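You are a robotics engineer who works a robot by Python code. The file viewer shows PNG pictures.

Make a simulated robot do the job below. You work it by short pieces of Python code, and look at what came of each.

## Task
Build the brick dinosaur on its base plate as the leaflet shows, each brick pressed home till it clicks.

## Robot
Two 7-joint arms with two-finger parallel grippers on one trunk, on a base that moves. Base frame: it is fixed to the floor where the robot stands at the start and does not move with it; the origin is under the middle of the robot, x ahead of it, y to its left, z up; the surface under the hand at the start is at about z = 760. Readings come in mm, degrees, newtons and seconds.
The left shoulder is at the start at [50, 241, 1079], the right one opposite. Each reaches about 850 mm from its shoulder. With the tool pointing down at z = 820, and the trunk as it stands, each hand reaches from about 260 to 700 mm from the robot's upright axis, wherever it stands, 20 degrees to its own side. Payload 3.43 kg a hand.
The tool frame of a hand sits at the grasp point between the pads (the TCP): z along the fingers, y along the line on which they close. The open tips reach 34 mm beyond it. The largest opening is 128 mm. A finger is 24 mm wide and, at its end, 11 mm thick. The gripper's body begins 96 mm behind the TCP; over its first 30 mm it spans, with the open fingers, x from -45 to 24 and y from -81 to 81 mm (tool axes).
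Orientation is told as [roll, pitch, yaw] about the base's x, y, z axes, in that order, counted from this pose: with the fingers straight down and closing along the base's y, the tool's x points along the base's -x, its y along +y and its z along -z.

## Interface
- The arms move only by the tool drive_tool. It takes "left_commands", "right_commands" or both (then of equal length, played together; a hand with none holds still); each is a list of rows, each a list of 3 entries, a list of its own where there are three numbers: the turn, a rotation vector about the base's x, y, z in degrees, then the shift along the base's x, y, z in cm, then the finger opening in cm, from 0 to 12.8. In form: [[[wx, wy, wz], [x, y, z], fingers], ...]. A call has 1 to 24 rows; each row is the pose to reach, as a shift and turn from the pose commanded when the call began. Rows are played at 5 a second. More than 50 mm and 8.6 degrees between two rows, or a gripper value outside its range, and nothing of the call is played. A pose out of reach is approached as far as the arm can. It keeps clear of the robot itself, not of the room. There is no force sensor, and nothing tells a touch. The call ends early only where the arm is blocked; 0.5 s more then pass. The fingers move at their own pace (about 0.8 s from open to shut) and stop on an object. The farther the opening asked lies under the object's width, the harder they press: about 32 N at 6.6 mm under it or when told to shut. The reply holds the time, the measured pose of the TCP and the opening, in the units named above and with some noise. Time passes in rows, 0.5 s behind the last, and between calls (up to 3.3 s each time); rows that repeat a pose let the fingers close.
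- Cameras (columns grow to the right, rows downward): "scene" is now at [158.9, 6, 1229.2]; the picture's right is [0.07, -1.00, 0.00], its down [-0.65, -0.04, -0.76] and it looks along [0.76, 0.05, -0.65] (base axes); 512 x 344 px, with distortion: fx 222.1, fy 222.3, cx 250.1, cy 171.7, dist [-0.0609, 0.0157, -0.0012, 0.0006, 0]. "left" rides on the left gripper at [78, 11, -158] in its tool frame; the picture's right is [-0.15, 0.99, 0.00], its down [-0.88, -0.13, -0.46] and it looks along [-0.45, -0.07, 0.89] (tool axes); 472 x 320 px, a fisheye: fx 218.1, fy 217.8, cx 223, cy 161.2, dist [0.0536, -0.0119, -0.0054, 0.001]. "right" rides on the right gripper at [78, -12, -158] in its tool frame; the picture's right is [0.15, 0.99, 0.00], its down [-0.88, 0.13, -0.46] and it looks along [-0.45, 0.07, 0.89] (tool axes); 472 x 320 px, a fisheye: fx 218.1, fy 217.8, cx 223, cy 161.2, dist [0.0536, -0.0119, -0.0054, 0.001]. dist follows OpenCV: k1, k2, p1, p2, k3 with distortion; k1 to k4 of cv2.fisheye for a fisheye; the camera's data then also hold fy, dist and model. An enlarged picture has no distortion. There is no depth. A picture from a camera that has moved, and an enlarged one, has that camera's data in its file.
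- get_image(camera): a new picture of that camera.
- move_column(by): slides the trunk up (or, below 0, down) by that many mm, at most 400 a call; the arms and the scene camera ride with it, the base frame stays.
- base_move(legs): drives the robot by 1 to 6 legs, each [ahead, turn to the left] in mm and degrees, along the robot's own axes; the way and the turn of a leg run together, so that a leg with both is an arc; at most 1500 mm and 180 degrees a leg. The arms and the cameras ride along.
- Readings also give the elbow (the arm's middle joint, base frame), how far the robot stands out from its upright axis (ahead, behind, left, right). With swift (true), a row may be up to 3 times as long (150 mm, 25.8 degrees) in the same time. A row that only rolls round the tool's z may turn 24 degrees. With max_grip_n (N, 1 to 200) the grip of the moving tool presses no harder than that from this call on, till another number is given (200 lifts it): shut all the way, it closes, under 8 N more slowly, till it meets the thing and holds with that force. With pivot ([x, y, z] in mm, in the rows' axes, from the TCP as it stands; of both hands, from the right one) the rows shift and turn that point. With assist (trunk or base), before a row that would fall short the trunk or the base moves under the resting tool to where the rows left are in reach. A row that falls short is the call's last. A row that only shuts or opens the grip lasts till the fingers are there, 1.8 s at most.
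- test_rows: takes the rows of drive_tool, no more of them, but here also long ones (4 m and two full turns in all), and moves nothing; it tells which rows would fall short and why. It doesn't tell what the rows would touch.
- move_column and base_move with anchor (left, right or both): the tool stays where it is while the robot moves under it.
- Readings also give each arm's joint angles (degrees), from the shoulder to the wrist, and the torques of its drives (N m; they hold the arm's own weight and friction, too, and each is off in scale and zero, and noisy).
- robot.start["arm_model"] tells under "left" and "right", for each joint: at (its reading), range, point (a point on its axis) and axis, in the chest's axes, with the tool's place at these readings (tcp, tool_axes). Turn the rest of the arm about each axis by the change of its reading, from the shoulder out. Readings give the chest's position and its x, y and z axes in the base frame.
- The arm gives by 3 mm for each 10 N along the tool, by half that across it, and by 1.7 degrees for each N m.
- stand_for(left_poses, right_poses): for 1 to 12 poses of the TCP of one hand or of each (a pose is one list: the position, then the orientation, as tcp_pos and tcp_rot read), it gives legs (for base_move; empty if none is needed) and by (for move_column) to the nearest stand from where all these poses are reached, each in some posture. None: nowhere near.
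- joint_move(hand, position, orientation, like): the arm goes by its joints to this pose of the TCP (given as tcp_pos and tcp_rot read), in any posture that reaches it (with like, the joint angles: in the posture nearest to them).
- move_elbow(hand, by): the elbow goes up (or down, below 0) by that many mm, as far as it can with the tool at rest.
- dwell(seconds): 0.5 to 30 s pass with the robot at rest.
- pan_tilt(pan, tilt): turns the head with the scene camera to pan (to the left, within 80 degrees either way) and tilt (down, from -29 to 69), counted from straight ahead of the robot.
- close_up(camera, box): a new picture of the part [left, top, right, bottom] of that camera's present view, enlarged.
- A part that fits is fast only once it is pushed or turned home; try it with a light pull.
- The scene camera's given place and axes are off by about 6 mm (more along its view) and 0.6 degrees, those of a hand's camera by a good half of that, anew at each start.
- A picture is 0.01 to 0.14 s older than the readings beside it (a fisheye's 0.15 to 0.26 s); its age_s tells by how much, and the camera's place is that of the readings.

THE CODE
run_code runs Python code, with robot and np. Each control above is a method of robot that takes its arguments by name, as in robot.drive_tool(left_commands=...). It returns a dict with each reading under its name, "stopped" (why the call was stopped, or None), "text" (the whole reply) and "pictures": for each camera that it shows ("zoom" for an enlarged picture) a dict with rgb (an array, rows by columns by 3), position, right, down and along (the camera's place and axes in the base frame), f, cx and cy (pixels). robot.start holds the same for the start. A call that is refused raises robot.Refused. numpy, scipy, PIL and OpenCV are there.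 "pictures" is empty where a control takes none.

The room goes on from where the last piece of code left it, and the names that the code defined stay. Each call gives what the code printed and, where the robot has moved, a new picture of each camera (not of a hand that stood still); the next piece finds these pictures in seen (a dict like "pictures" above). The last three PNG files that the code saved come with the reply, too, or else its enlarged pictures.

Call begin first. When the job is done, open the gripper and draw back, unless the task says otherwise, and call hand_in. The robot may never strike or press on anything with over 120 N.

Request:
begin()

```text
The code runs in /workdir/runs/start0.
t: 0.0
left_tcp_pos: [380.3, 225.2, 1000.6]
left_tcp_rot: [0.0, 0.0, 0.1]
left_grip_width: 128.2
left_joint angles: [106.7, 52.7, -79.2, 114.2, -70.2, 107.2, -114.4]
left_joint torques: [11.32, -1.77, 5.75, -1.85, 0.0, -0.06, 0.02]
left_elbow: [242.9, 478.9, 1139.6]
right_tcp_pos: [462.9, -65.2, 1026.8]
right_tcp_rot: [0.0, 0.0, 0.1]
right_grip_width: 128.0
right_joint angles: [105.3, 18.2, -77.3, 82.2, -77.2, 108.9, -112.2]
right_joint torques: [11.98, 1.53, 8.43, -1.49, 0.05, 0.08, -0.09]
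right_elbow: [341.2, -319.0, 1160.9]
trunk travel left (down, up): [-250.0, 151.0]
robot x, y, heading: [0.5, 1.1, 0.0]
stands out: [509.0, 280.0, 540.0, 386.0]
chest position: [0.5, -0.4, 1079.4]
chest axes: [[1.0, 0.0, 0.0], [0.0, 1.0, 0.0], [0.0, 0.0, 1.0]]
head pan, tilt: [3.9, 40.5]
at 0 s; pictures: scene, right, left
```

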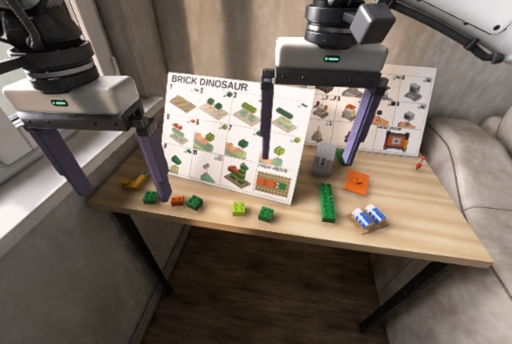

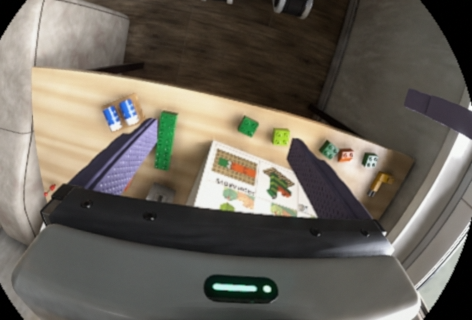

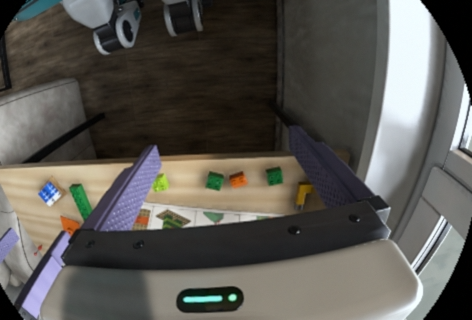

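```python
from PIL import Image
import cv2, json
print(robot.start.keys())
print(robot.start['arm_model'])
def zoom(cam, box, name=None):
    r = robot.close_up(camera=cam, box=box)
    p = r['pictures']['zoom']
    if name: Image.fromarray(p['rgb']).save(name)
    return p
p=zoom('scene',[160,65,320,210],'a.png')
print({k:v for k,v in p.items() if k!='rgb'}, p['rgb'].shape)
p=zoom('scene',[300,55,440,165],'b.png')
p=zoom('scene',[295,135,435,240],'c.png')
print({k:v for k,v in robot.start['pictures']['scene'].items() if k!='rgb'})
```

```text
dict_keys(['stopped', 'text', 't', 'left_tcp_pos', 'left_tcp_rot', 'left_grip_width', 'left_joint angles', 'left_joint torques', 'left_elbow', 'right_tcp_pos', 'right_tcp_rot', 'right_grip_width', 'right_joint angles', 'right_joint torques', 'right_elbow', 'trunk travel left (down, up)', 'robot x, y, heading', 'stands out', 'chest position', 'chest axes', 'head pan, tilt', 'pictures', 'arm_model'])
{'left': {'at': [106.67, 52.72, -79.25, 114.16, -70.19, 107.18, -114.42], 'range': [[-66.0, 170.0], [-23.0, 147.0], [-147.0, 147.0], [2.0, 144.0], [-164.0, 164.0], [-115.0, 115.0], [-172.0, 172.0]], 'point': [[50.0, 176.8, 0.0], [50.0, 241.2, 0.0], [104.0, 315.1, 16.2], [243.8, 475.9, 61.9], [298.2, 402.1, 96.8], [379.1, 224.9, 157.3], [379.2, 224.9, 102.3]], 'axis': [[0.0, -1.0, 0.0], [-0.2868, 0.0, 0.958], [-0.5803, -0.7956, -0.1737], [0.424, -0.113, -0.8986], [-0.3968, 0.8687, -0.2965], [0.9096, 0.4155, -0.0002], [-0.0003, 0.0012, 1.0]], 'slides': [False, False, False, False, False, False, False], 'tcp': [379.2, 224.7, -78.7], 'tool_axes': [[-1.0, -0.0022, -0.0003], [-0.0022, 1.0, -0.0012], [0.0003, -0.0012, -1.0]]}, 'right': {'at': [105.32, 18.25, -77.28, 82.24, -77.24, 108.88, -112.24], 'range': [[-66.0, 170.0], [-23.0, 147.0], [-147.0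, 147.0], [2.0, 144.0], [-164.0, 164.0], [-115.0, 115.0], [-172.0, 172.0]], 'point': [[50.0, -176.7, 0.0], [50.0, -241.1, 0.0], [135.2, -270.3, 23.3], [338.7, -319.7, 83.7], [390.5, -244.3, 119.0], [463.6, -65.7, 185.1], [463.6, -65.7, 130.1]], 'axis': [[0.0, -1.0, 0.0], [0.2642, 0.0, -0.9645], [0.916, -0.3131, 0.251], [-0.3243, -0.2092, 0.9225], [0.358, 0.8756, 0.3243], [-0.9256, 0.3784, -0.0001], [0.0003, 0.0006, -1.0]], 'slides': [False, False, False, False, False, False, False], 'tcp': [463.7, -65.6, -50.9], 'tool_axes': [[-1.0, -0.0001, -0.0003], [-0.0001, 1.0, 0.0006], [0.0003, 0.0006, -1.0]]}}
{'position': array([ 158.9,    6. , 1229.2]), 'right': array([ 0.0672, -0.9977,  0.    ]), 'down': array([-0.6475, -0.0436, -0.7608]), 'along': array([ 0.7591,  0.0511, -0.649 ]), 'f': 519.8, 'cx': 280.5, 'cy': 254.6, 'age_s': 0.048} (346, 512, 3)
{'position': array([ 158.9,    6. , 1229.2]), 'right': array([ 0.0672, -0.9977,  0.    ]), 'down': array([-0.6475, -0.0436, -0.7608]), 'along': array([ 0.7591,  0.0511, -0.649 ]), 'f': 222.1, 'cx': 250.1, 'cy': 171.7, 'fy': 222.3, 'dist': array([-0.0609,  0.0157, -0.0012,  0.0006,  0.    ]), 'model': 'radial', 'age_s': 0.048}
at 0 s; pictures: a.png, b.png, c.png
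```

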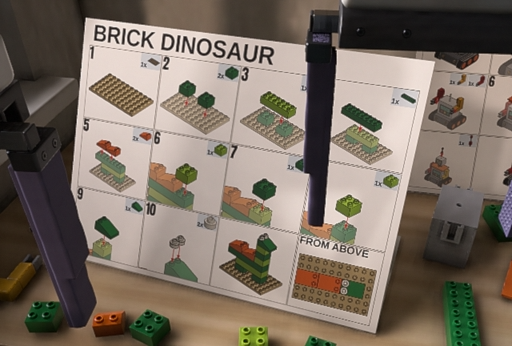

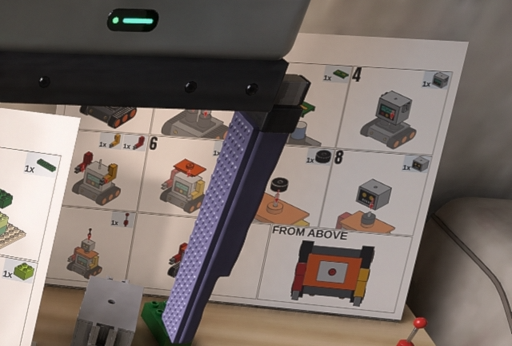

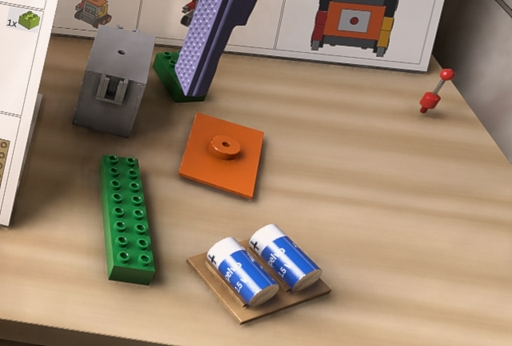

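```python
ims=[]
for pan,tilt in [(60,35),(-60,35),(0,10),(0,65)]:
    r=robot.pan_tilt(pan=pan,tilt=tilt)
    ims.append(r['pictures']['scene']['rgb'])
Image.fromarray(np.vstack([np.hstack(ims[:2]),np.hstack(ims[2:])])).save('a.png')
r=robot.pan_tilt(pan=0,tilt=40)
print(r['text'])
```

```text
Traceback (most recent call last):
  File "code2", line 5, in <module>
    ims.append(r['pictures']['scene']['rgb'])
               ~~~~~~~~~~~~~^^^^^^^^^
KeyError: 'scene'
at 2 s; pictures: scene
```

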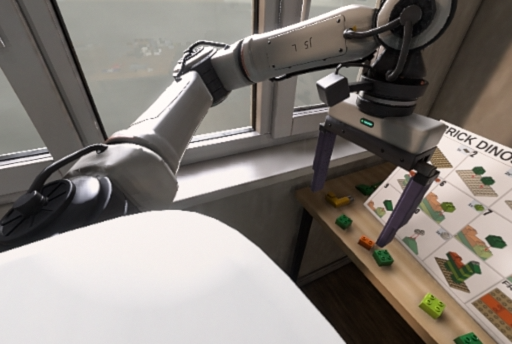

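```python
def img(cam):
    return robot.get_image(camera=cam)['pictures'][cam]
ims=[]
for pan,tilt in [(30,35),(-60,35),(0,10),(0,65)]:
    r=robot.pan_tilt(pan=pan,tilt=tilt)
    ims.append(img('scene')['rgb'])
Image.fromarray(np.vstack([np.hstack(ims[:2]),np.hstack(ims[2:])])).save('a.png')
r=robot.pan_tilt(pan=0,tilt=40)
print(r['text'])
```

```text
t: 9.7
left_tcp_pos: [380.3, 225.2, 1000.6]
left_tcp_rot: [0.0, 0.0, 0.1]
left_grip_width: 128.2
left_joint angles: [106.7, 52.7, -79.2, 114.2, -70.2, 107.2, -114.4]
left_joint torques: [11.39, -1.74, 5.73, -1.82, 0.01, -0.08, 0.02]
left_elbow: [242.9, 478.9, 1139.6]
right_tcp_pos: [462.8, -65.2, 1026.8]
right_tcp_rot: [0.0, 0.0, 0.1]
right_grip_width: 128.0
right_joint angles: [105.3, 18.2, -77.3, 82.2, -77.2, 108.9, -112.2]
right_joint torques: [12.03, 1.46, 8.57, -1.44, 0.05, 0.07, -0.1]
right_elbow: [341.2, -319.0, 1160.9]
trunk travel left (down, up): [-250.0, 151.0]
robot x, y, heading: [0.5, 1.1, 0.0]
stands out: [509.0, 280.0, 540.0, 386.0]
chest position: [0.5, -0.4, 1079.3]
chest axes: [[1.0, 0.0, 0.0], [0.0, 1.0, 0.0], [0.0, 0.0, 1.0]]
head pan, tilt: [0.1, 40.0]
at 10 s; pictures: scene, a.png
```

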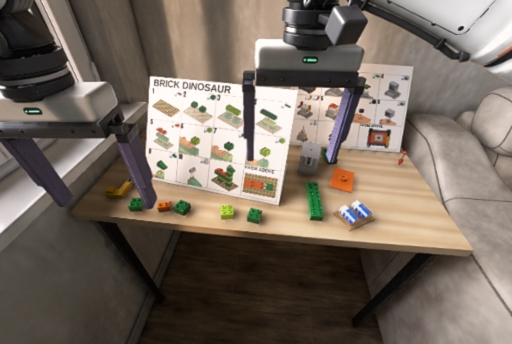

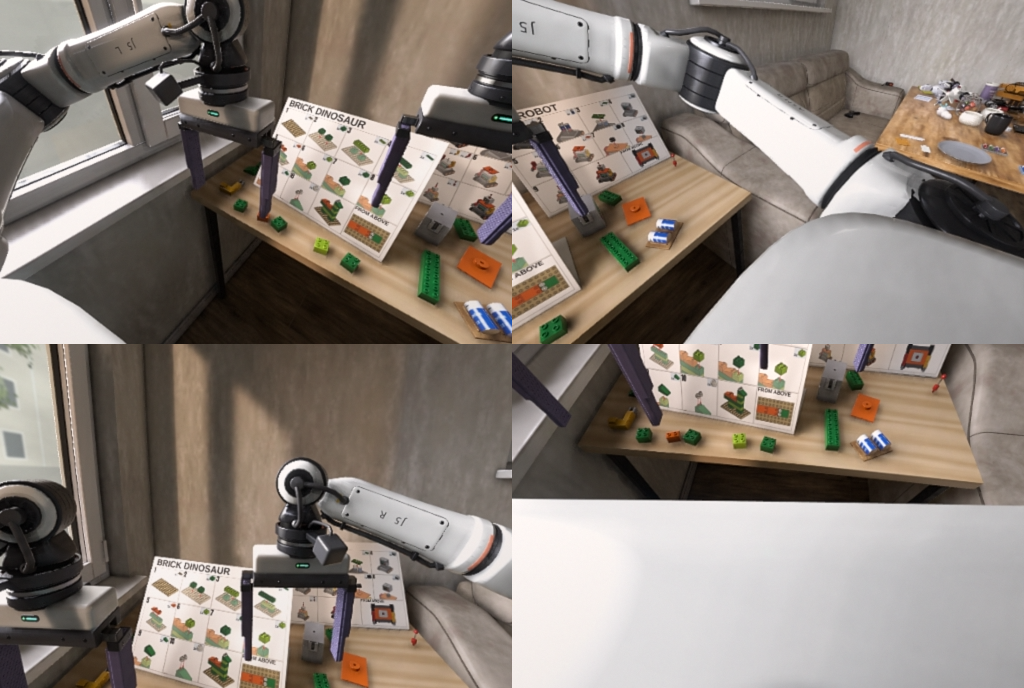

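```python
p=zoom('scene',[60,130,220,240],'a.png')
robot.pan_tilt(pan=45,tilt=40)
s=img('scene'); Image.fromarray(s['rgb']).save('b.png')
p=zoom('scene',[230,120,430,260],'c.png')
robot.pan_tilt(pan=0,tilt=40)
```

```text
at 13 s; pictures: scene, a.png, b.png, c.png
```

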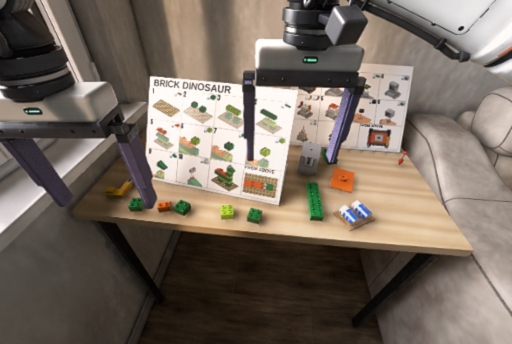

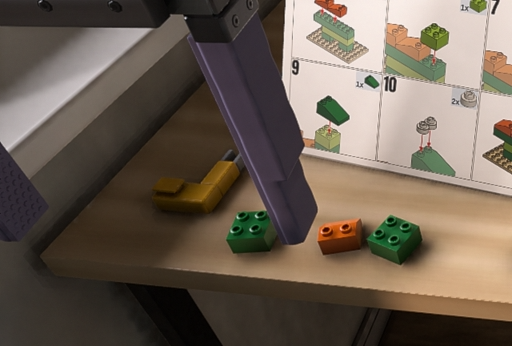

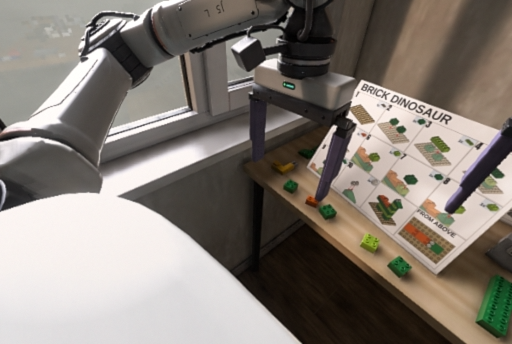

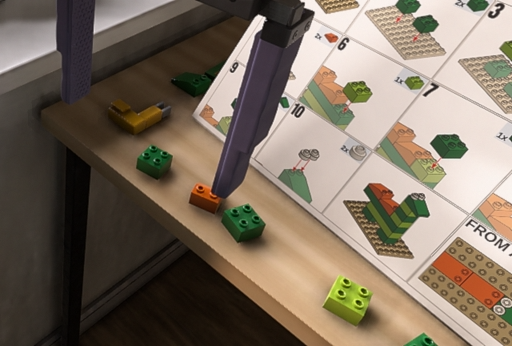

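```python
from scipy.spatial.transform import Rotation as Rot
np.set_printoptions(precision=1,suppress=True,linewidth=150)
def Kof(p): return np.array([[p['f'],0,p['cx']],[0,p.get('fy',p['f']),p['cy']],[0,0,1.]])
def Rof(p):
    R=np.array([p['right'],p['down'],p['along']],float).T
    u,s,vt=np.linalg.svd(R); return u@vt
def rays(p,uv):
    uv=np.array(uv,float).reshape(-1,1,2); K=Kof(p)
    m=p.get('model')
    if m is None: n=((uv[:,0]-K[:2,2])/np.diag(K)[:2])
    elif m=='radial': n=cv2.undistortPoints(uv,K,np.array(p['dist'],float))[:,0]
    else: n=cv2.fisheye.undistortPoints(uv,K,np.array(p['dist'],float)[:4])[:,0]
    d=np.c_[n,np.ones(len(n))]@Rof(p).T
    return d/np.linalg.norm(d,axis=1)[:,None]
def onz(p,uv,z):
    d=rays(p,uv); o=np.array(p['position'],float)
    return o+d*((z-o[2])/d[:,2])[:,None]
def proj(p,X):
    X=np.array(X,float).reshape(-1,3); c=(X-p['position'])@Rof(p); K=Kof(p); m=p.get('model')
    if m is None: return c[:,:2]/c[:,2:]*np.diag(K)[:2]+K[:2,2]
    if m=='radial': return cv2.projectPoints(c.reshape(-1,1,3),np.zeros(3),np.zeros(3),K,np.array(p['dist'],float))[0][:,0]
    r=np.hypot(c[:,0],c[:,1]); th=np.arctan2(r,c[:,2]); k=p['dist']
    td=th*(1+k[0]*th**2+k[1]*th**4+k[2]*th**6+k[3]*th**8)
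    return c[:,:2]/np.maximum(r,1e-9)[:,None]*td[:,None]*np.diag(K)[:2]+K[:2,2]
def tri(obs):
    A=np.zeros((3,3));b=np.zeros(3)
    for p,uv in obs:
        d=rays(p,uv)[0];M=np.eye(3)-np.outer(d,d);A+=M;b+=M@p['position']
    X=np.linalg.solve(A,b)
    return X,[np.linalg.norm(np.cross(X-p['position'],rays(p,uv)[0])) for p,uv in obs]
S=seen['scene']
for n,uv in dict(tabL=(70,212),tabR=(472,252),leafBR=(281,205),leafBL=(150,184),g1=(136,208),o=(165,210),g2=(183,212),l=(227,216),g3=(255,220),long0=(316,220),long1=(313,188),bat=(355,218),rob=(404,152)).items():
    print(n,onz(S,uv,760)[0])
print(seen.keys(), robot.start['pictures']['left'].get('model'))
L0=robot.start['pictures']['left'];R0=robot.start['pictures']['right']
print(tri([(S,(227,209)),(R0,(281,135)),(L0,(160,182))]))
print(tri([(S,(183,205)),(R0,(329,149)),(L0,(215,180))]))
```

```text
tabL [542.4 503.9 760. ]
tabR [ 421.4 -527.7  760. ]
leafBR [574.3 -85.4 760. ]
leafBL [658.4 313.9 760. ]
g1 [560.4 320.  760. ]
o [554.4 235.5 760. ]
g2 [547.9 183.8 760. ]
l [535.2  62.5 760. ]
g3 [522.3 -11.9 760. ]
long0 [ 521.7 -172.4  760. ]
long1 [ 642.2 -190.   760. ]
bat [ 527.2 -278.9  760. ]
rob [ 835.1 -580.8  760. ]
dict_keys(['scene', 'right', 'left']) fisheye
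(array([523.9,  63.2, 785.3]), [np.float64(11.148266849318807), np.float64(8.332194184494458), np.float64(7.082413959473114)])
(array([534.6, 179.2, 787.2]), [np.float64(11.444936818740615), np.float64(7.616491933365734), np.float64(7.264754685338589)])
at 13 s; pictures: none, as the robot has not moved
```

```python
r=robot.move_column(by=150)
print(r['text'])
```

```text
t: 15.2
left_tcp_pos: [379.2, 224.7, 1150.3]
left_tcp_rot: [0.0, 0.0, 0.1]
left_grip_width: 128.2
left_joint angles: [106.9, 52.7, -79.3, 114.1, -70.0, 107.3, -114.4]
left_joint torques: [11.92, -2.22, 5.99, -2.12, 0.12, 0.0, 0.01]
left_elbow: [245.5, 475.3, 1290.4]
right_tcp_pos: [462.9, -66.4, 1176.7]
right_tcp_rot: [0.0, 0.0, 0.1]
right_grip_width: 128.0
right_joint angles: [105.5, 18.2, -77.3, 82.1, -77.1, 108.9, -112.3]
right_joint torques: [12.17, 1.01, 8.71, -1.78, 0.16, 0.14, -0.12]
right_elbow: [340.6, -319.1, 1313.8]
trunk travel left (down, up): [-400.0, 1.0]
robot x, y, heading: [0.5, 1.1, 0.0]
stands out: [509.0, 280.0, 540.0, 386.0]
chest position: [-0.6, 0.2, 1228.0]
chest axes: [[1.0, 0.0, -0.0002], [0.0, 1.0, 0.0], [0.0002, 0.0, 1.0]]
head pan, tilt: [0.1, 40.0]
at 15 s; pictures: scene, right, left
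```

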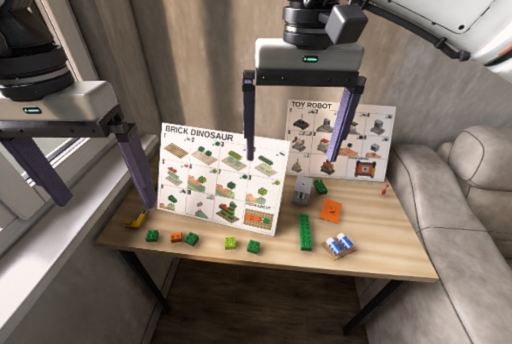

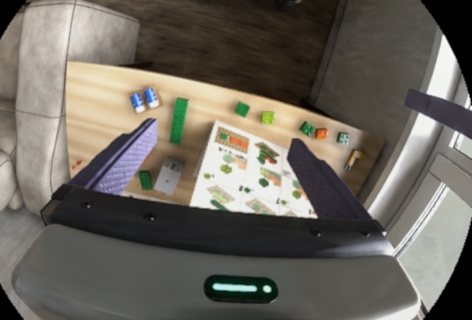

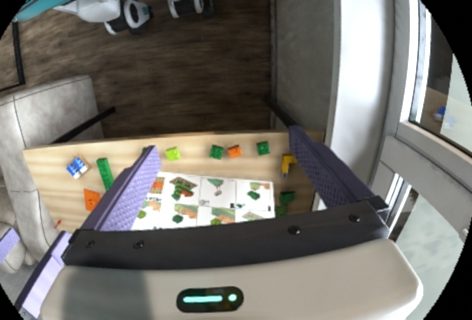

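```python
S2=seen['scene']
for n,a,b in [('TL',(150,77),(163,123)),('TR',(299,88),(291,141)),('BR',(281,205),(276,236)),('robTR',(413,66),(394,106)),('robBR',(404,152),(386,182))]:
    print(n,tri([(S,a),(S2,b)]))
for n,uv in dict(tabL=(95,241),tabR=(438,280),tabFR=(392,158),leafBR=(276,236)).items():
    print(n,onz(S2,uv,760)[0])
p=zoom('left',[240,130,340,230],'a.png')
p=zoom('scene',[270,90,410,210],'b.png')
```

```text
TL (array([ 817.1,  290.3, 1034.8]), [np.float64(1.1789954552823956), np.float64(1.1789954552823814)])
TR (array([ 689. , -114.2, 1045.5]), [np.float64(1.0203495682213994), np.float64(1.020349568221416)])
BR (array([565.3, -82.5, 770.5]), [np.float64(1.0850405687845086), np.float64(1.085040568784523)])
robTR (array([ 963.3, -558.6, 1033.6]), [np.float64(3.4838648552198754), np.float64(3.483864855219925)])
robBR (array([ 794.4, -541.6,  789.9]), [np.float64(3.1595807504226436), np.float64(3.159580750422611)])
tabL [545.7 502.7 760. ]
tabR [ 420.9 -529.   760. ]
tabFR [ 997.7 -676.8  760. ]
leafBR [572.5 -82.8 760. ]
at 15 s; pictures: a.png, b.png
```

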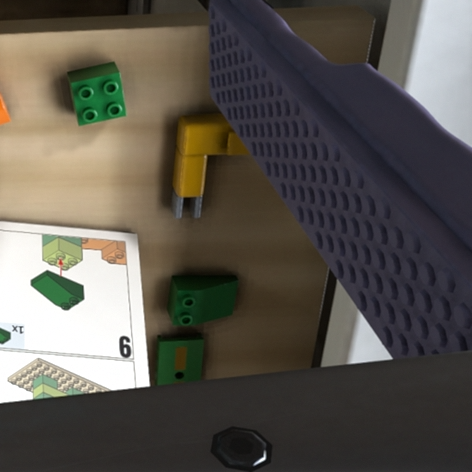

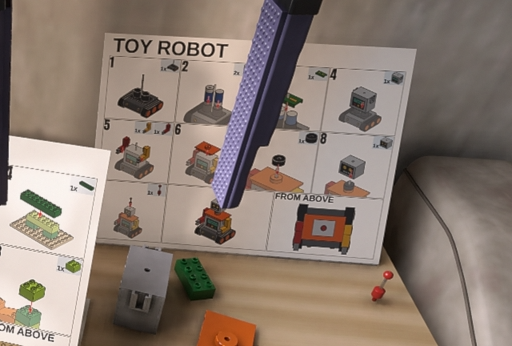

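```python
R0m=np.diag([-1.,1,-1])
def rpy2R(rpy): return Rot.from_euler('xyz',rpy,degrees=True).as_matrix()@R0m
def R2rpy(R): return Rot.from_matrix(R@R0m).as_euler('xyz',degrees=True)
ST={}
def upd(r):
    for k,v in r.items():
        if k not in('pictures','text'): ST[k]=v
    return r
upd(r)
GR={'left':12.8,'right':12.8}
def pose(h): return np.array(ST[h+'_tcp_pos'],float), rpy2R(ST[h+'_tcp_rot'])
def mkrows(h,pos,rpy=None,g=None,step=40,astep=7,hold=0):
    p0,Rc=pose(h)
    d=np.array(pos,float)-p0
    w=np.zeros(3) if rpy is None else Rot.from_matrix(rpy2R(rpy)@Rc.T).as_rotvec(degrees=True)
    n=int(max(1,np.ceil(np.linalg.norm(d)/step),np.ceil(np.linalg.norm(w)/astep)))
    g=GR[h] if g is None else g
    rows=[[list(map(float,w*i/n)),list(map(float,d*i/n/10)),float(g)] for i in range(1,n+1)]
    return rows+[rows[-1]]*hold
def test(h,pos,rpy=None):
    rows=mkrows(h,pos,rpy,step=60,astep=15)
    return robot.test_rows(**{h+'_commands':rows})['text']
def show(h=None):
    for hh in ([h] if h else ['left','right']):
        print(hh,ST[hh+'_tcp_pos'],ST[hh+'_tcp_rot'],'w',ST[hh+'_grip_width'],'q',ST[hh+'_joint angles'],'el',ST[hh+'_elbow'])
    print('t',ST['t'],'base',ST['robot x, y, heading'],'chest',ST['chest position'],'stopped',ST['stopped'])
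def go(h,pos,rpy=None,g=None,step=40,astep=7,hold=0,**kw):
    for it in range(6):
        rows=mkrows(h,pos,rpy,g,step,astep,hold)
        more=len(rows)>24
        r=upd(robot.drive_tool(**{h+'_commands':rows[:24]},**kw))
        if g is not None: GR[h]=g
        if r['stopped']: print('STOPPED',r['stopped']); break
        if not more: break
    return r
print(test('left',[700,300,1200],[0,0,0]))
print(test('left',[800,300,1200],[0,-20,0]))
print(test('right',[720,-200,1200],[0,0,45]))
```

```text
left hand would fall short: row 5, 6 (row 5: joint 7 at its end (1 is at the shoulder); short by 24.0 mm and 0.0 degrees; no clear posture reaches the last pose from here; it does with the base 200.0 mm ahead and 0.0 to the left; it does with the tool turned by [0.0, -30.0, 0.0] degrees about the base axes; with assist the robot looks for a place from which the rows are in reach)
left hand would fall short: row 6, 7, 8 (row 6: joint 7 at its end (1 is at the shoulder); short by 9.0 mm and 0.0 degrees; no clear posture reaches the last pose from here; it does with the base 200.0 mm ahead and 0.0 to the left; with assist the robot looks for a place from which the rows are in reach)
right hand would fall short: row 3, 4, 5 (row 3: joint 7 at its end (1 is at the shoulder); short by 24.0 mm and 4.0 degrees; no clear posture reaches the last pose from here; it does with the base 200.0 mm ahead and 0.0 to the left; with assist the robot looks for a place from which the rows are in reach)
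at 15 s; pictures: scene
```

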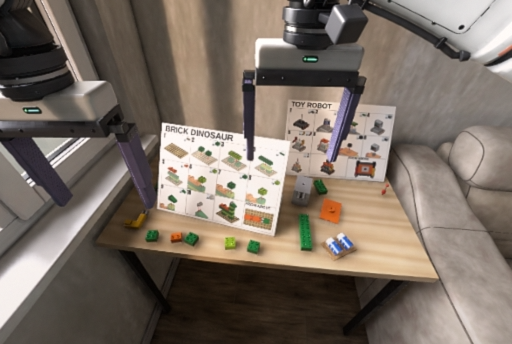

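```python
for pos,rpy in [([800,300,1220],[0,-30,0]),([850,330,1220],[0,-40,0]),([760,330,1170],[0,-20,0])]:
    print(test('left',pos,rpy))
r=go('left',[700,300,1220],[0,-30,0]); show('left')
```

```text
left hand would fall short: row 7, 8 (row 7: joint 7 at its end (1 is at the shoulder); short by 27.0 mm and 2.0 degrees; no clear posture reaches the last pose from here; it does with the base 200.0 mm ahead and 0.0 to the left; it does with the tool turned by [0.0, -30.0, 0.0] degrees about the base axes; with assist the robot looks for a place from which the rows are in reach)
left hand would fall short: row 8, 9 (row 8: joint 7 at its end (1 is at the shoulder); short by 53.0 mm and 4.0 degrees; no clear posture reaches the last pose from here; it does with the base 200.0 mm ahead and 0.0 to the left; with assist the robot looks for a place from which the rows are in reach)
left hand would fall short: row 6, 7 (row 6: joint 7 at its end (1 is at the shoulder); short by 14.0 mm and 0.0 degrees; no clear posture reaches the last pose from here; it does with the base 100.0 mm ahead and 0.0 to the left; it does with the tool turned by [0.0, -30.0, 0.0] degrees about the base axes; with assist the robot looks for a place from which the rows are in reach)
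left [701.0, 301.0, 1219.1] [-0.4, -29.9, 0.1] w 128.2 q [107.9, 30.3, -84.8, 49.6, -97.1, 82.5, -160.7] el [315.0, 381.3, 1317.5]
t 17.5 base [0.5, 1.1, 0.0] chest [0.1, 1.0, 1228.2] stopped None
at 17 s; pictures: scene, left
```

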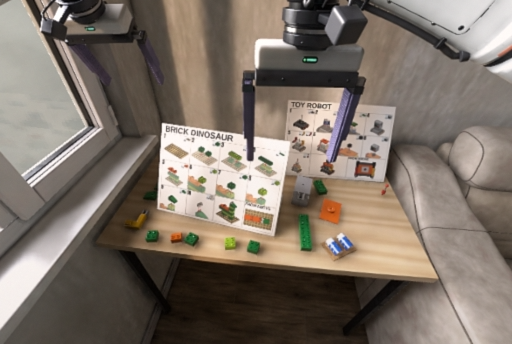

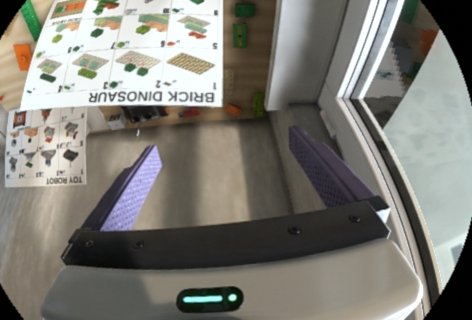

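```python
p=zoom('left',[90,70,290,150],'a.png')
p=zoom('left',[210,0,290,120],'b.png')
print(test('left',[700,430,1150],[0,-15,0]))
print(test('left',[720,380,1150],[0,-15,-20]))
print(test('left',[720,380,1150],[0,-15,20]))
print(test('left',[760,330,1150],[0,-15,30]))
print(test('left',[760,330,1150],[0,-15,-30]))
```

```text
left hand would fall short: row 2, 3 (row 2: joint 7 at its end (1 is at the shoulder); short by 36.0 mm and 4.0 degrees; no clear posture reaches the last pose from here; it does with the base 100.0 mm ahead and 0.0 to the left; it does with the tool turned by [20.0, -21.0, 5.0] degrees about the base axes; with assist the robot looks for a place from which the rows are in reach)
left hand would fall short: row 1, 2 (row 1: joint 7 at its end (1 is at the shoulder); short by 27.0 mm and 6.0 degrees; no clear posture reaches the last pose from here; it does with the base 100.0 mm ahead and 0.0 to the left; it does with the tool turned by [12.0, -27.0, 5.0] degrees about the base axes; with assist the robot looks for a place from which the rows are in reach)
left hand would fall short: row 2 (row 2: joint 7 at its end (1 is at the shoulder); short by 37.0 mm and 8.0 degrees; no clear posture reaches the last pose from here; it does with the base 100.0 mm ahead and 0.0 to the left; it does with the tool turned by [10.0, -28.0, 0.0] degrees about the base axes; with assist the robot looks for a place from which the rows are in reach)
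left hand would fall short: row 2, 3 (row 2: the arm is stretched; short by 22.0 mm and 8.0 degrees; no clear posture reaches the last pose from here; it does with the base 200.0 mm ahead and 0.0 to the left; it does with the tool turned by [-7.0, -29.0, -6.0] degrees about the base axes; with assist the robot looks for a place from which the rows are in reach)
left hand would fall short: row 1, 2, 3 (row 1: joint 7 at its end (1 is at the shoulder); short by 14.0 mm and 5.0 degrees; no clear posture reaches the last pose from here; it does with the base 200.0 mm ahead and 0.0 to the left; it does with the tool turned by [7.0, -29.0, 5.0] degrees about the base axes; with assist the robot looks for a place from which the rows are in reach)
at 17 s; pictures: scene, a.png, b.png
```

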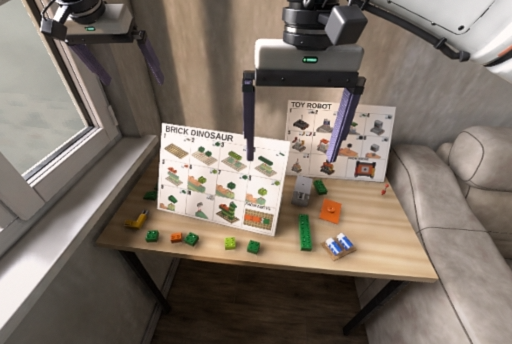

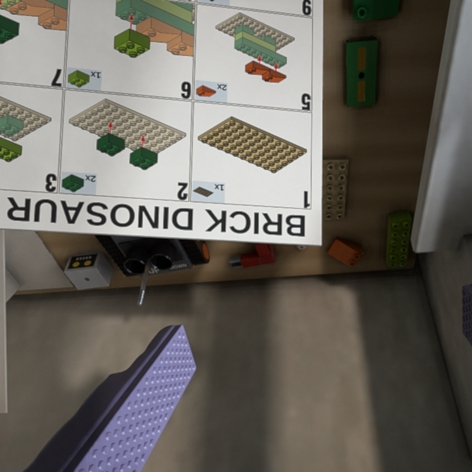

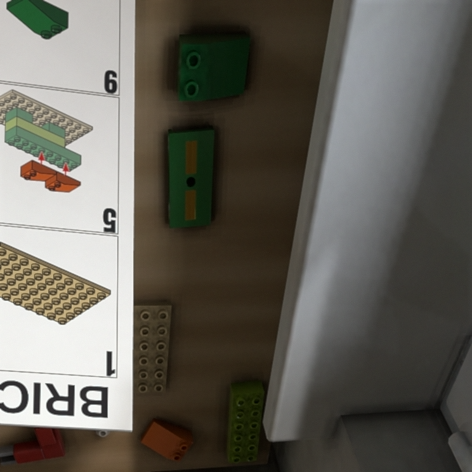

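```python
L1=img('left')
for n,uv in dict(plate=(236,89),lime=(260,106),orange=(238,112),door=(241,41),slope=(245,15),corner=(270,118),sill=(267,110)).items():
    print(n,onz(L1,uv,760)[0])
r=go('left',[560,200,1120],[0,-35,-15]); show('left')
```

```text
plate [1001.1  332.4  760. ]
lime [1089.8  409.9  760. ]
orange [1105.8  330.7  760. ]
door [834.7 360.9 760. ]
slope [760.7 377.  760. ]
corner [1157.7  448.2  760. ]
sill [1113.6  435.5  760. ]
left [557.4, 196.8, 1121.1] [0.6, -35.2, -14.9] w 128.2 q [99.3, 51.7, -85.6, 109.3, -105.5, 74.0, -134.6] el [254.8, 471.4, 1263.2]
t 19.0 base [0.5, 1.1, 0.0] chest [0.2, 1.0, 1228.2] stopped None
at 19 s; pictures: scene, left
```

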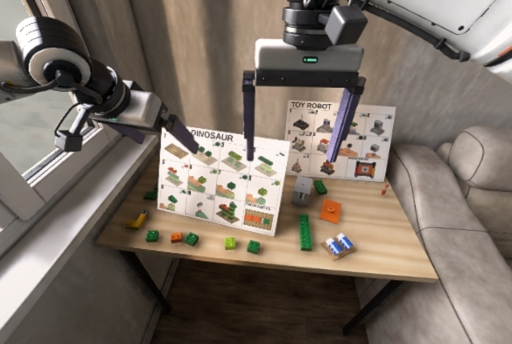

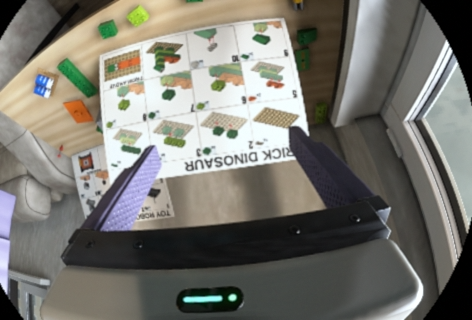

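```python
L2=img('left')
TR=np.array([689,-114,1042.]);TL=np.array([817,290,1040.]);BR=np.array([565,-82,768.])
def warp(p,O,U,V,w,h):
    u,v=np.meshgrid((np.arange(w)+.5)/w,(np.arange(h)+.5)/h)
    X=O+u[...,None]*U+v[...,None]*V
    m=proj(p,X.reshape(-1,3)).reshape(h,w,2).astype(np.float32)
    return cv2.remap(p['rgb'],m[...,0],m[...,1],cv2.INTER_CUBIC)
def zoomat(cam,pfull,Xs,pad=2):
    uv=proj(pfull,Xs); a=uv.min(0)-pad;b=uv.max(0)+pad
    H,W=pfull['rgb'].shape[:2]
    box=[int(max(0,a[0])),int(max(0,a[1])),int(min(W,np.ceil(b[0]))),int(min(H,np.ceil(b[1])))]
    return zoom(cam,box)
U=TR-TL;V=BR-TR
def panel(cam,pf,i,j,sz=500):
    O=TL+U*(0.0+j*0.24)+V*(0.10+i*0.28); u=U*0.28; v=V*0.35
    z=zoomat(cam,pf,[O,O+u,O+v,O+u+v])
    return warp(z,O,u,v,sz,int(sz*0.9))
P=[[panel('left',L2,i,j) for j in range(4)] for i in range(3)]
for i,n in enumerate('abc'):
    Image.fromarray(np.vstack([np.hstack(P[i][:2]),np.hstack(P[i][2:])])).save(n+'.png')
```

```text
at 19 s; pictures: a.png, b.png, c.png
```

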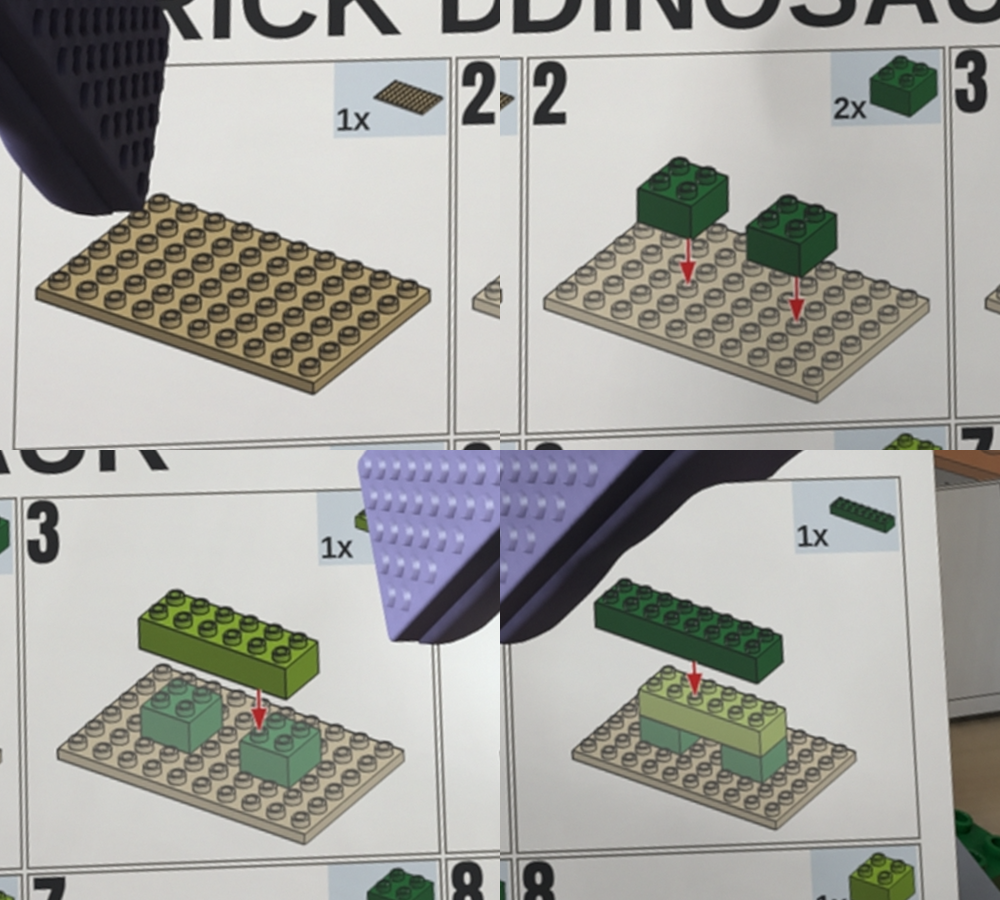

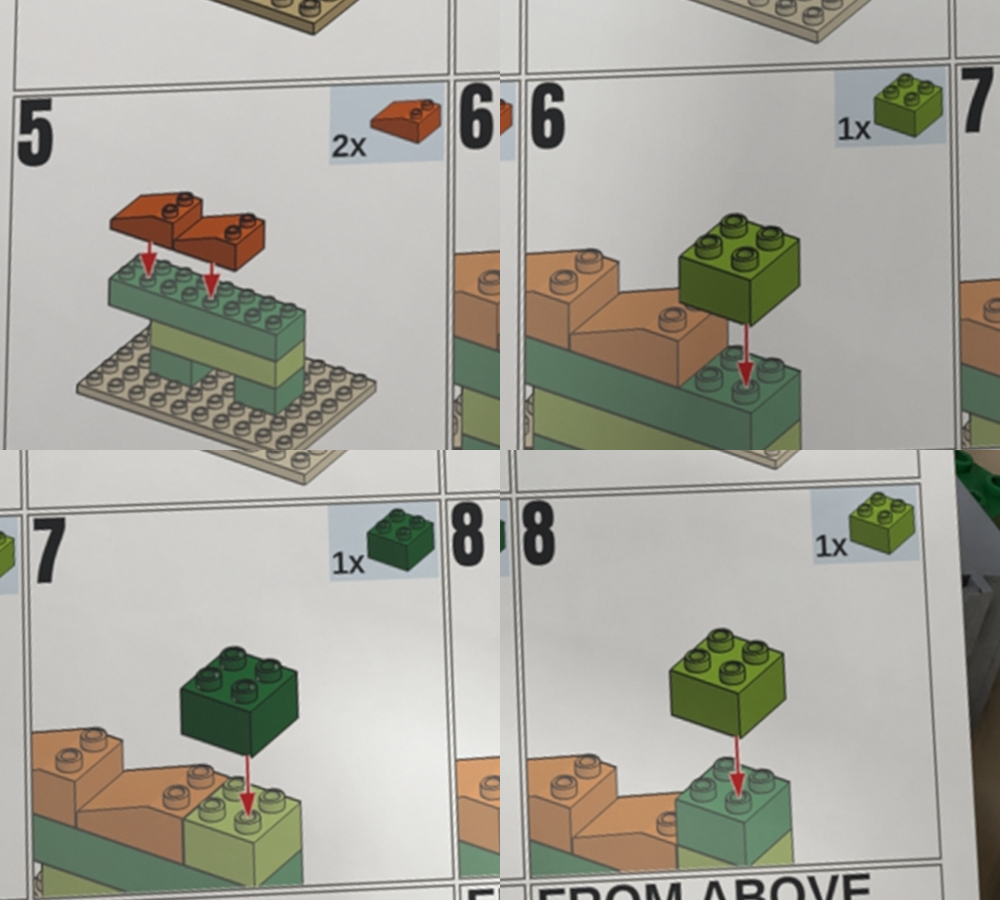

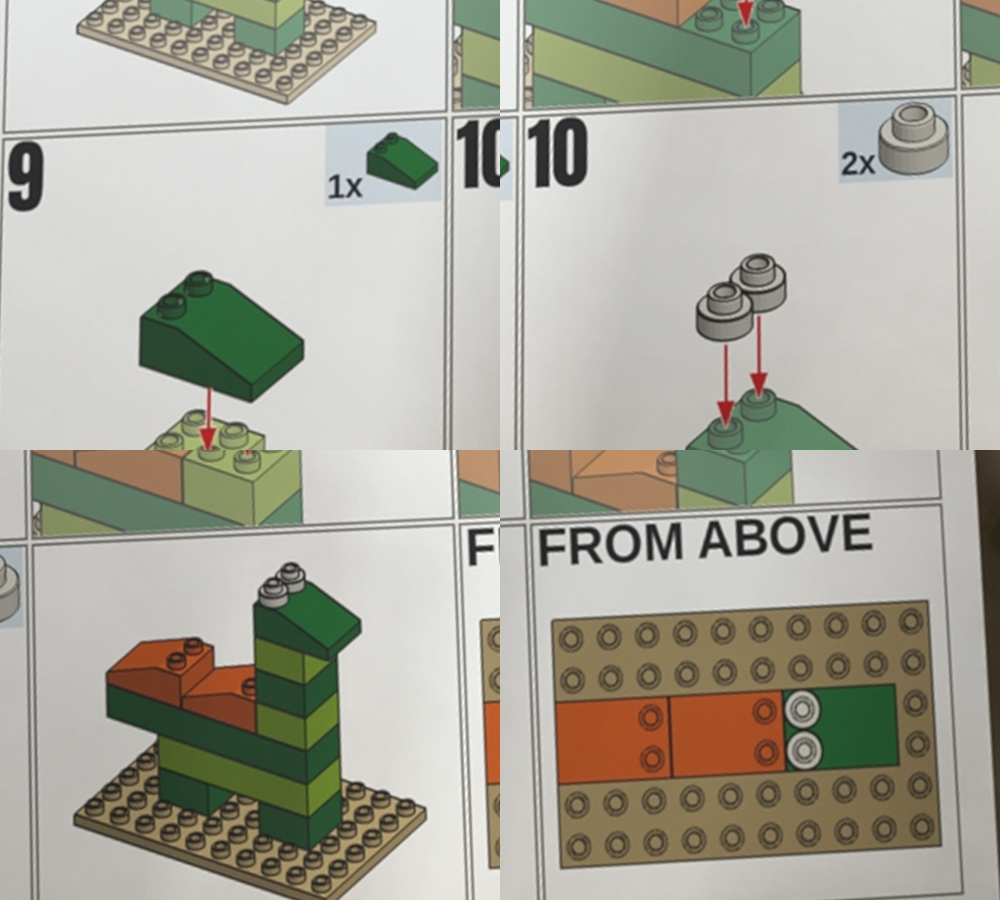

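```python
print(onz(L0,[(115,50),(185,33)],30))
r=go('left',[450,200,1120],[0,20,0]); show('left')
```

```text
[[ 145.8 -313.    30. ]
 [ 150.9   69.2   30. ]]
left [451.9, 204.0, 1119.2] [-0.8, 20.1, -0.2] w 128.2 q [107.1, 34.5, -96.3, 78.7, -61.6, 109.7, -132.4] el [306.2, 397.2, 1304.4]
t 21.3 base [0.5, 1.1, 0.0] chest [0.2, 1.0, 1227.8] stopped None
at 21 s; pictures: scene, left
```

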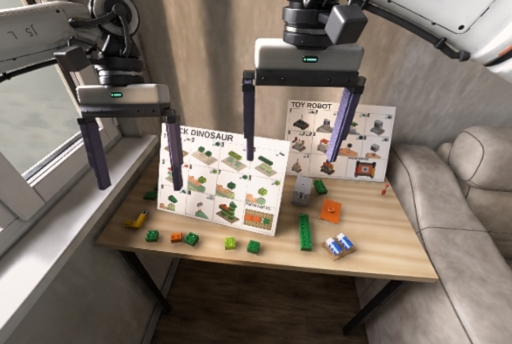

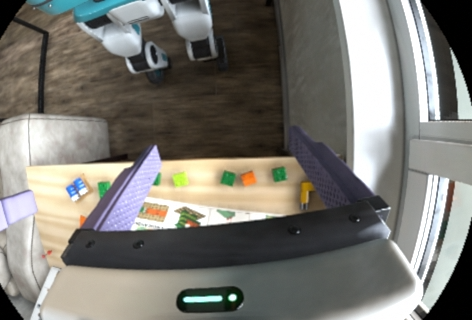

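```python
p=zoom('left',[40,0,290,130],'a.png')
for P_ in [[1001,332,800,0,0,0],[1090,410,800,0,0,0],[1090,410,800,0,-30,0],[900,200,800,0,0,0]]:
    try:
        r=robot.stand_for(left_poses=[P_]); print(P_,r['text'])
    except Exception as e: print(e)
```

```text
[1001, 332, 800, 0, 0, 0] legs: [[0.0, 26.6], [335.4, 0.0], [0.0, -56.6]]
by: -200.0
[1090, 410, 800, 0, 0, 0] legs: None
by: None
[1090, 410, 800, 0, -30, 0] legs: [[0.0, 26.6], [335.4, 0.0], [0.0, -56.6]]
by: -200.0
[900, 200, 800, 0, 0, 0] legs: [[300.0, 0.0], [0.0, -15.0]]
by: -200.0
at 21 s; pictures: scene, a.png
```

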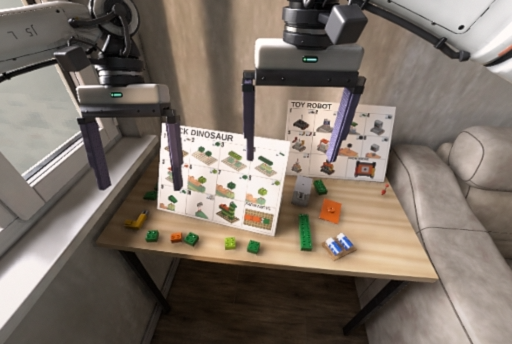

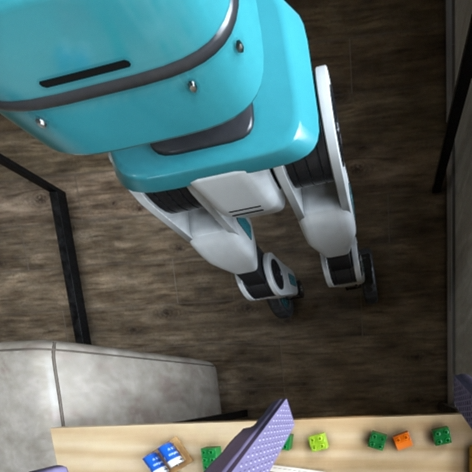

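```python
AM=robot.start['arm_model']
def fk(h,q,full=False):
    m=AM[h]; R=np.eye(3); t=np.zeros(3); pts=[];axs=[]
    for i in range(7):
        a=np.array(m['axis'][i]);a=a/np.linalg.norm(a); p=np.array(m['point'][i])
        pts.append(R@p+t); axs.append(R@a)
        Ri=Rot.from_rotvec(a*np.radians(q[i]-m['at'][i])).as_matrix()
        t=R@(p-Ri@p)+t; R=R@Ri
    P=R@np.array(m['tcp'])+t; RT=R@np.array(m['tool_axes']).T
    return (P,RT,np.array(pts),np.array(axs)) if full else (P,RT)
def chest(): return np.array(ST['chest position']),np.array(ST['chest axes']).T
c,Rc=chest()
for h in ['left','right']:
    P,RT,pts,axs=fk(h,ST[h+'_joint angles'],True)
    print(c+Rc@P,R2rpy(Rc@RT),ST[h+'_tcp_pos']); print(pts@Rc.T+c)
La=img('left')
robot.pan_tilt(pan=45,tilt=35); Sa=img('scene')
Image.fromarray(cv2.resize(Sa['rgb'],None,fx=2,fy=2,interpolation=cv2.INTER_CUBIC)).save('a.png')
r=go('left',[480,120,1150],[0,10,0])
upd(robot.move_column(by=-100)); Sb=img('scene')
Image.fromarray(cv2.resize(Sb['rgb'],None,fx=2,fy=2,interpolation=cv2.INTER_CUBIC)).save('b.png')
show()
```

```text
[ 451.9  205.1 1119. ] [-0.8 20.1 -0.1] [451.9, 204.0, 1119.2]
[[  50.2  177.8 1227.8]
 [  50.2  242.2 1227.8]
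 [ 123.5  294.8 1250.3]
 [ 305.8  401.4 1304.1]
 [ 387.5  349.2 1318.8]
 [ 533.   207.9 1340.6]
 [ 514.2  207.3 1289. ]]
[ 463.9  -64.6 1177.6] [-0.  0. -0.] [463.3, -64.3, 1178.4]
[[  50.2 -175.7 1227.8]
 [  50.2 -240.1 1227.8]
 [ 135.4 -269.2 1251.4]
 [ 338.7 -318.4 1312.4]
 [ 390.6 -243.1 1347.7]
 [ 463.9  -64.5 1413.6]
 [ 463.9  -64.6 1358.6]]
left [477.0, 117.2, 1051.3] [0.3, 9.9, -0.1] w 128.2 q [113.9, 22.1, -99.1, 74.9, -60.9, 102.2, -126.7] el [320.7, 337.3, 1243.8]
right [462.7, -64.5, 1078.5] [0.0, 0.0, 0.1] w 128.0 q [105.4, 18.2, -77.3, 82.2, -77.2, 108.9, -112.3] el [338.3, -317.6, 1211.5]
t 25.7 base [0.5, 1.1, 0.0] chest [0.2, -0.8, 1130.1] stopped None
at 26 s; pictures: scene, right, left, a.png, b.png
```

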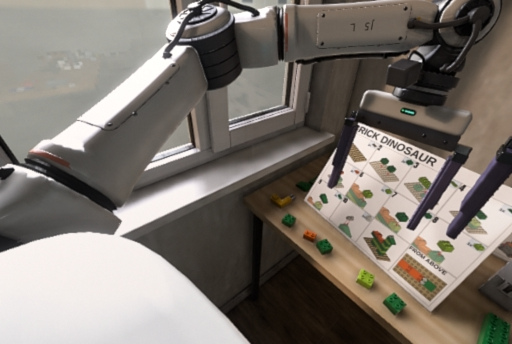

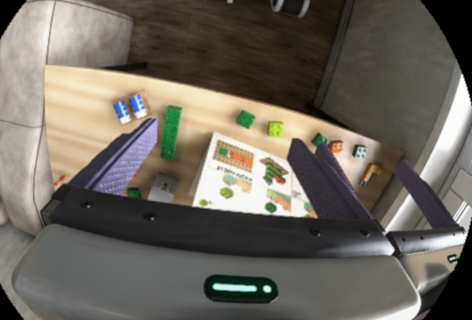

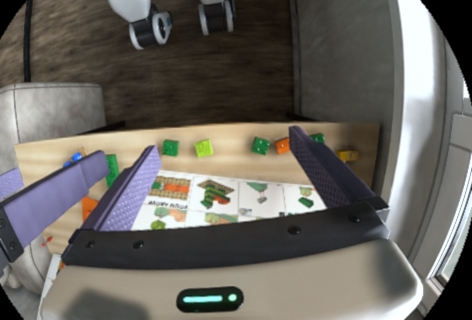

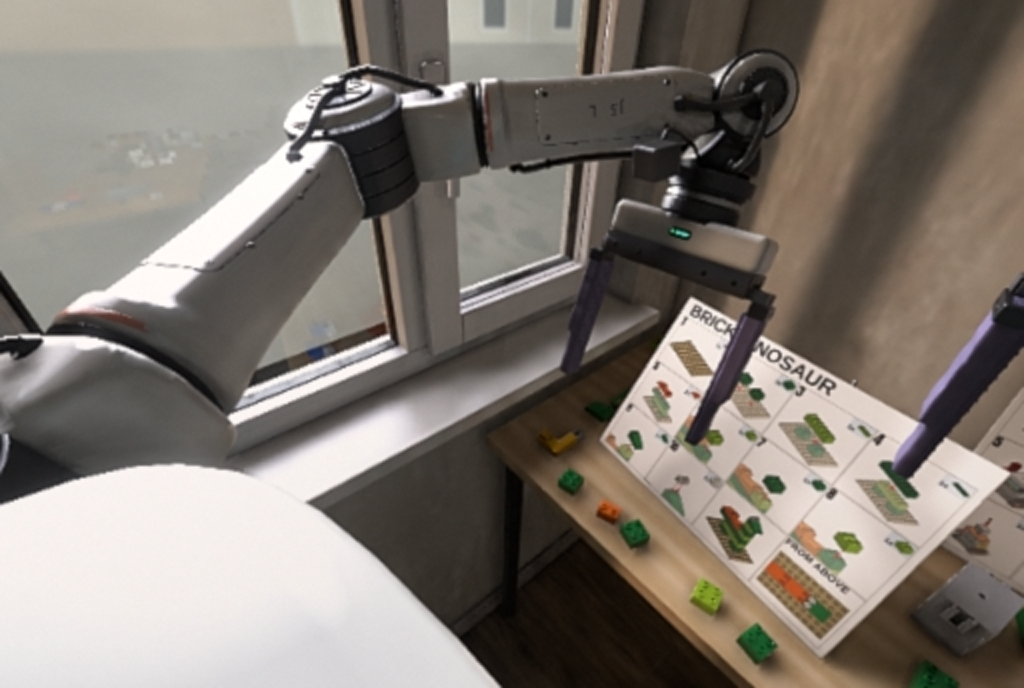

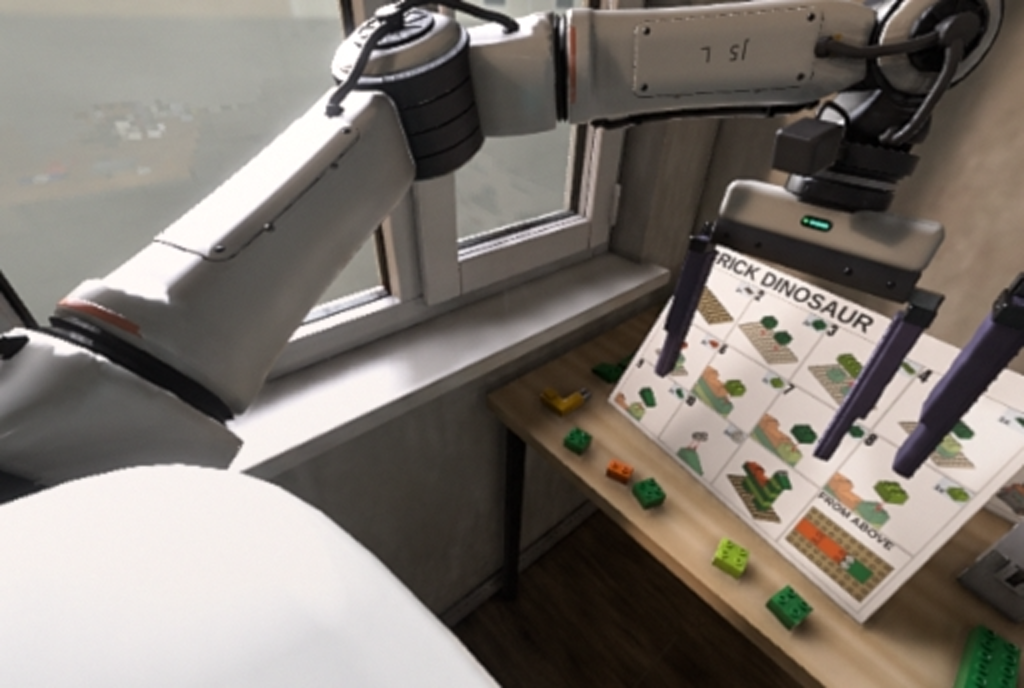

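```python
print('sill corner',tri([(Sa,(329.3,155.5)),(Sb,(334.3,134.5))]), tri([(Sa,(329.3,155.5)),(Sb,(334.3,134.5)),(L1,(266.5,110.5))]))
print('table corner',tri([(Sa,(243.5,217)),(Sb,(243,198))]))
print('glass corner',tri([(Sa,(230,151)),(Sb,(229,127))]))
print('frame corner',tri([(Sa,(231.5,170)),(Sb,(230.5,147))]))
for zz in [850,900]:
    print(onz(Sa,[(155,251),(329,155.5),(304,149),(230,175)],zz))
r=go('left',[400,230,1080],[0,25,0])
Lb=img('left')
show()
Image.fromarray(cv2.resize(La['rgb'],None,fx=2,fy=2,interpolation=cv2.INTER_CUBIC)).save('a.png')
Image.fromarray(cv2.resize(Lb['rgb'],None,fx=2,fy=2,interpolation=cv2.INTER_CUBIC)).save('b.png')
```

```text
sill corner (array([955.1, 401.4, 899.3]), [np.float64(0.1296303719112307), np.float64(0.12963037191116997)]) (array([983.6, 410. , 886.1]), [np.float64(4.056545010439245), np.float64(2.6952402038030323), np.float64(6.230732435035463)])
table corner (array([547.1, 512.8, 745.6]), [np.float64(0.1461275565259572), np.float64(0.1461275565260332)])
glass corner (array([609.3, 646.8, 961.8]), [np.float64(0.5658553336570127), np.float64(0.5658553336571897)])
frame corner (array([578.5, 606.8, 907.5]), [np.float64(0.4536320498094636), np.float64(0.45363204980952354)])
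[[ 211.5  521.4  850. ]
 [1036.8  436.5  850. ]
 [1005.2  556.1  850. ]
 [ 602.8  649.   850. ]]
[[204.4 479.  900. ]
 [952.9 402.  900. ]
 [924.3 510.5 900. ]
 [559.3 594.7 900. ]]
left [401.7, 232.7, 1079.5] [-0.5, 25.1, -0.2] w 128.2 q [124.5, 38.0, -112.4, 83.8, -45.9, 111.6, -135.0] el [264.5, 416.7, 1267.1]
right [464.7, -66.5, 1078.1] [0.1, 0.0, 0.1] w 128.0 q [105.4, 18.2, -77.2, 82.1, -77.2, 108.9, -112.3] el [340.6, -321.5, 1209.4]
t 27.0 base [0.5, 1.1, 0.0] chest [1.3, -0.3, 1128.7] stopped None
at 27 s; pictures: scene, left, a.png, b.png
```

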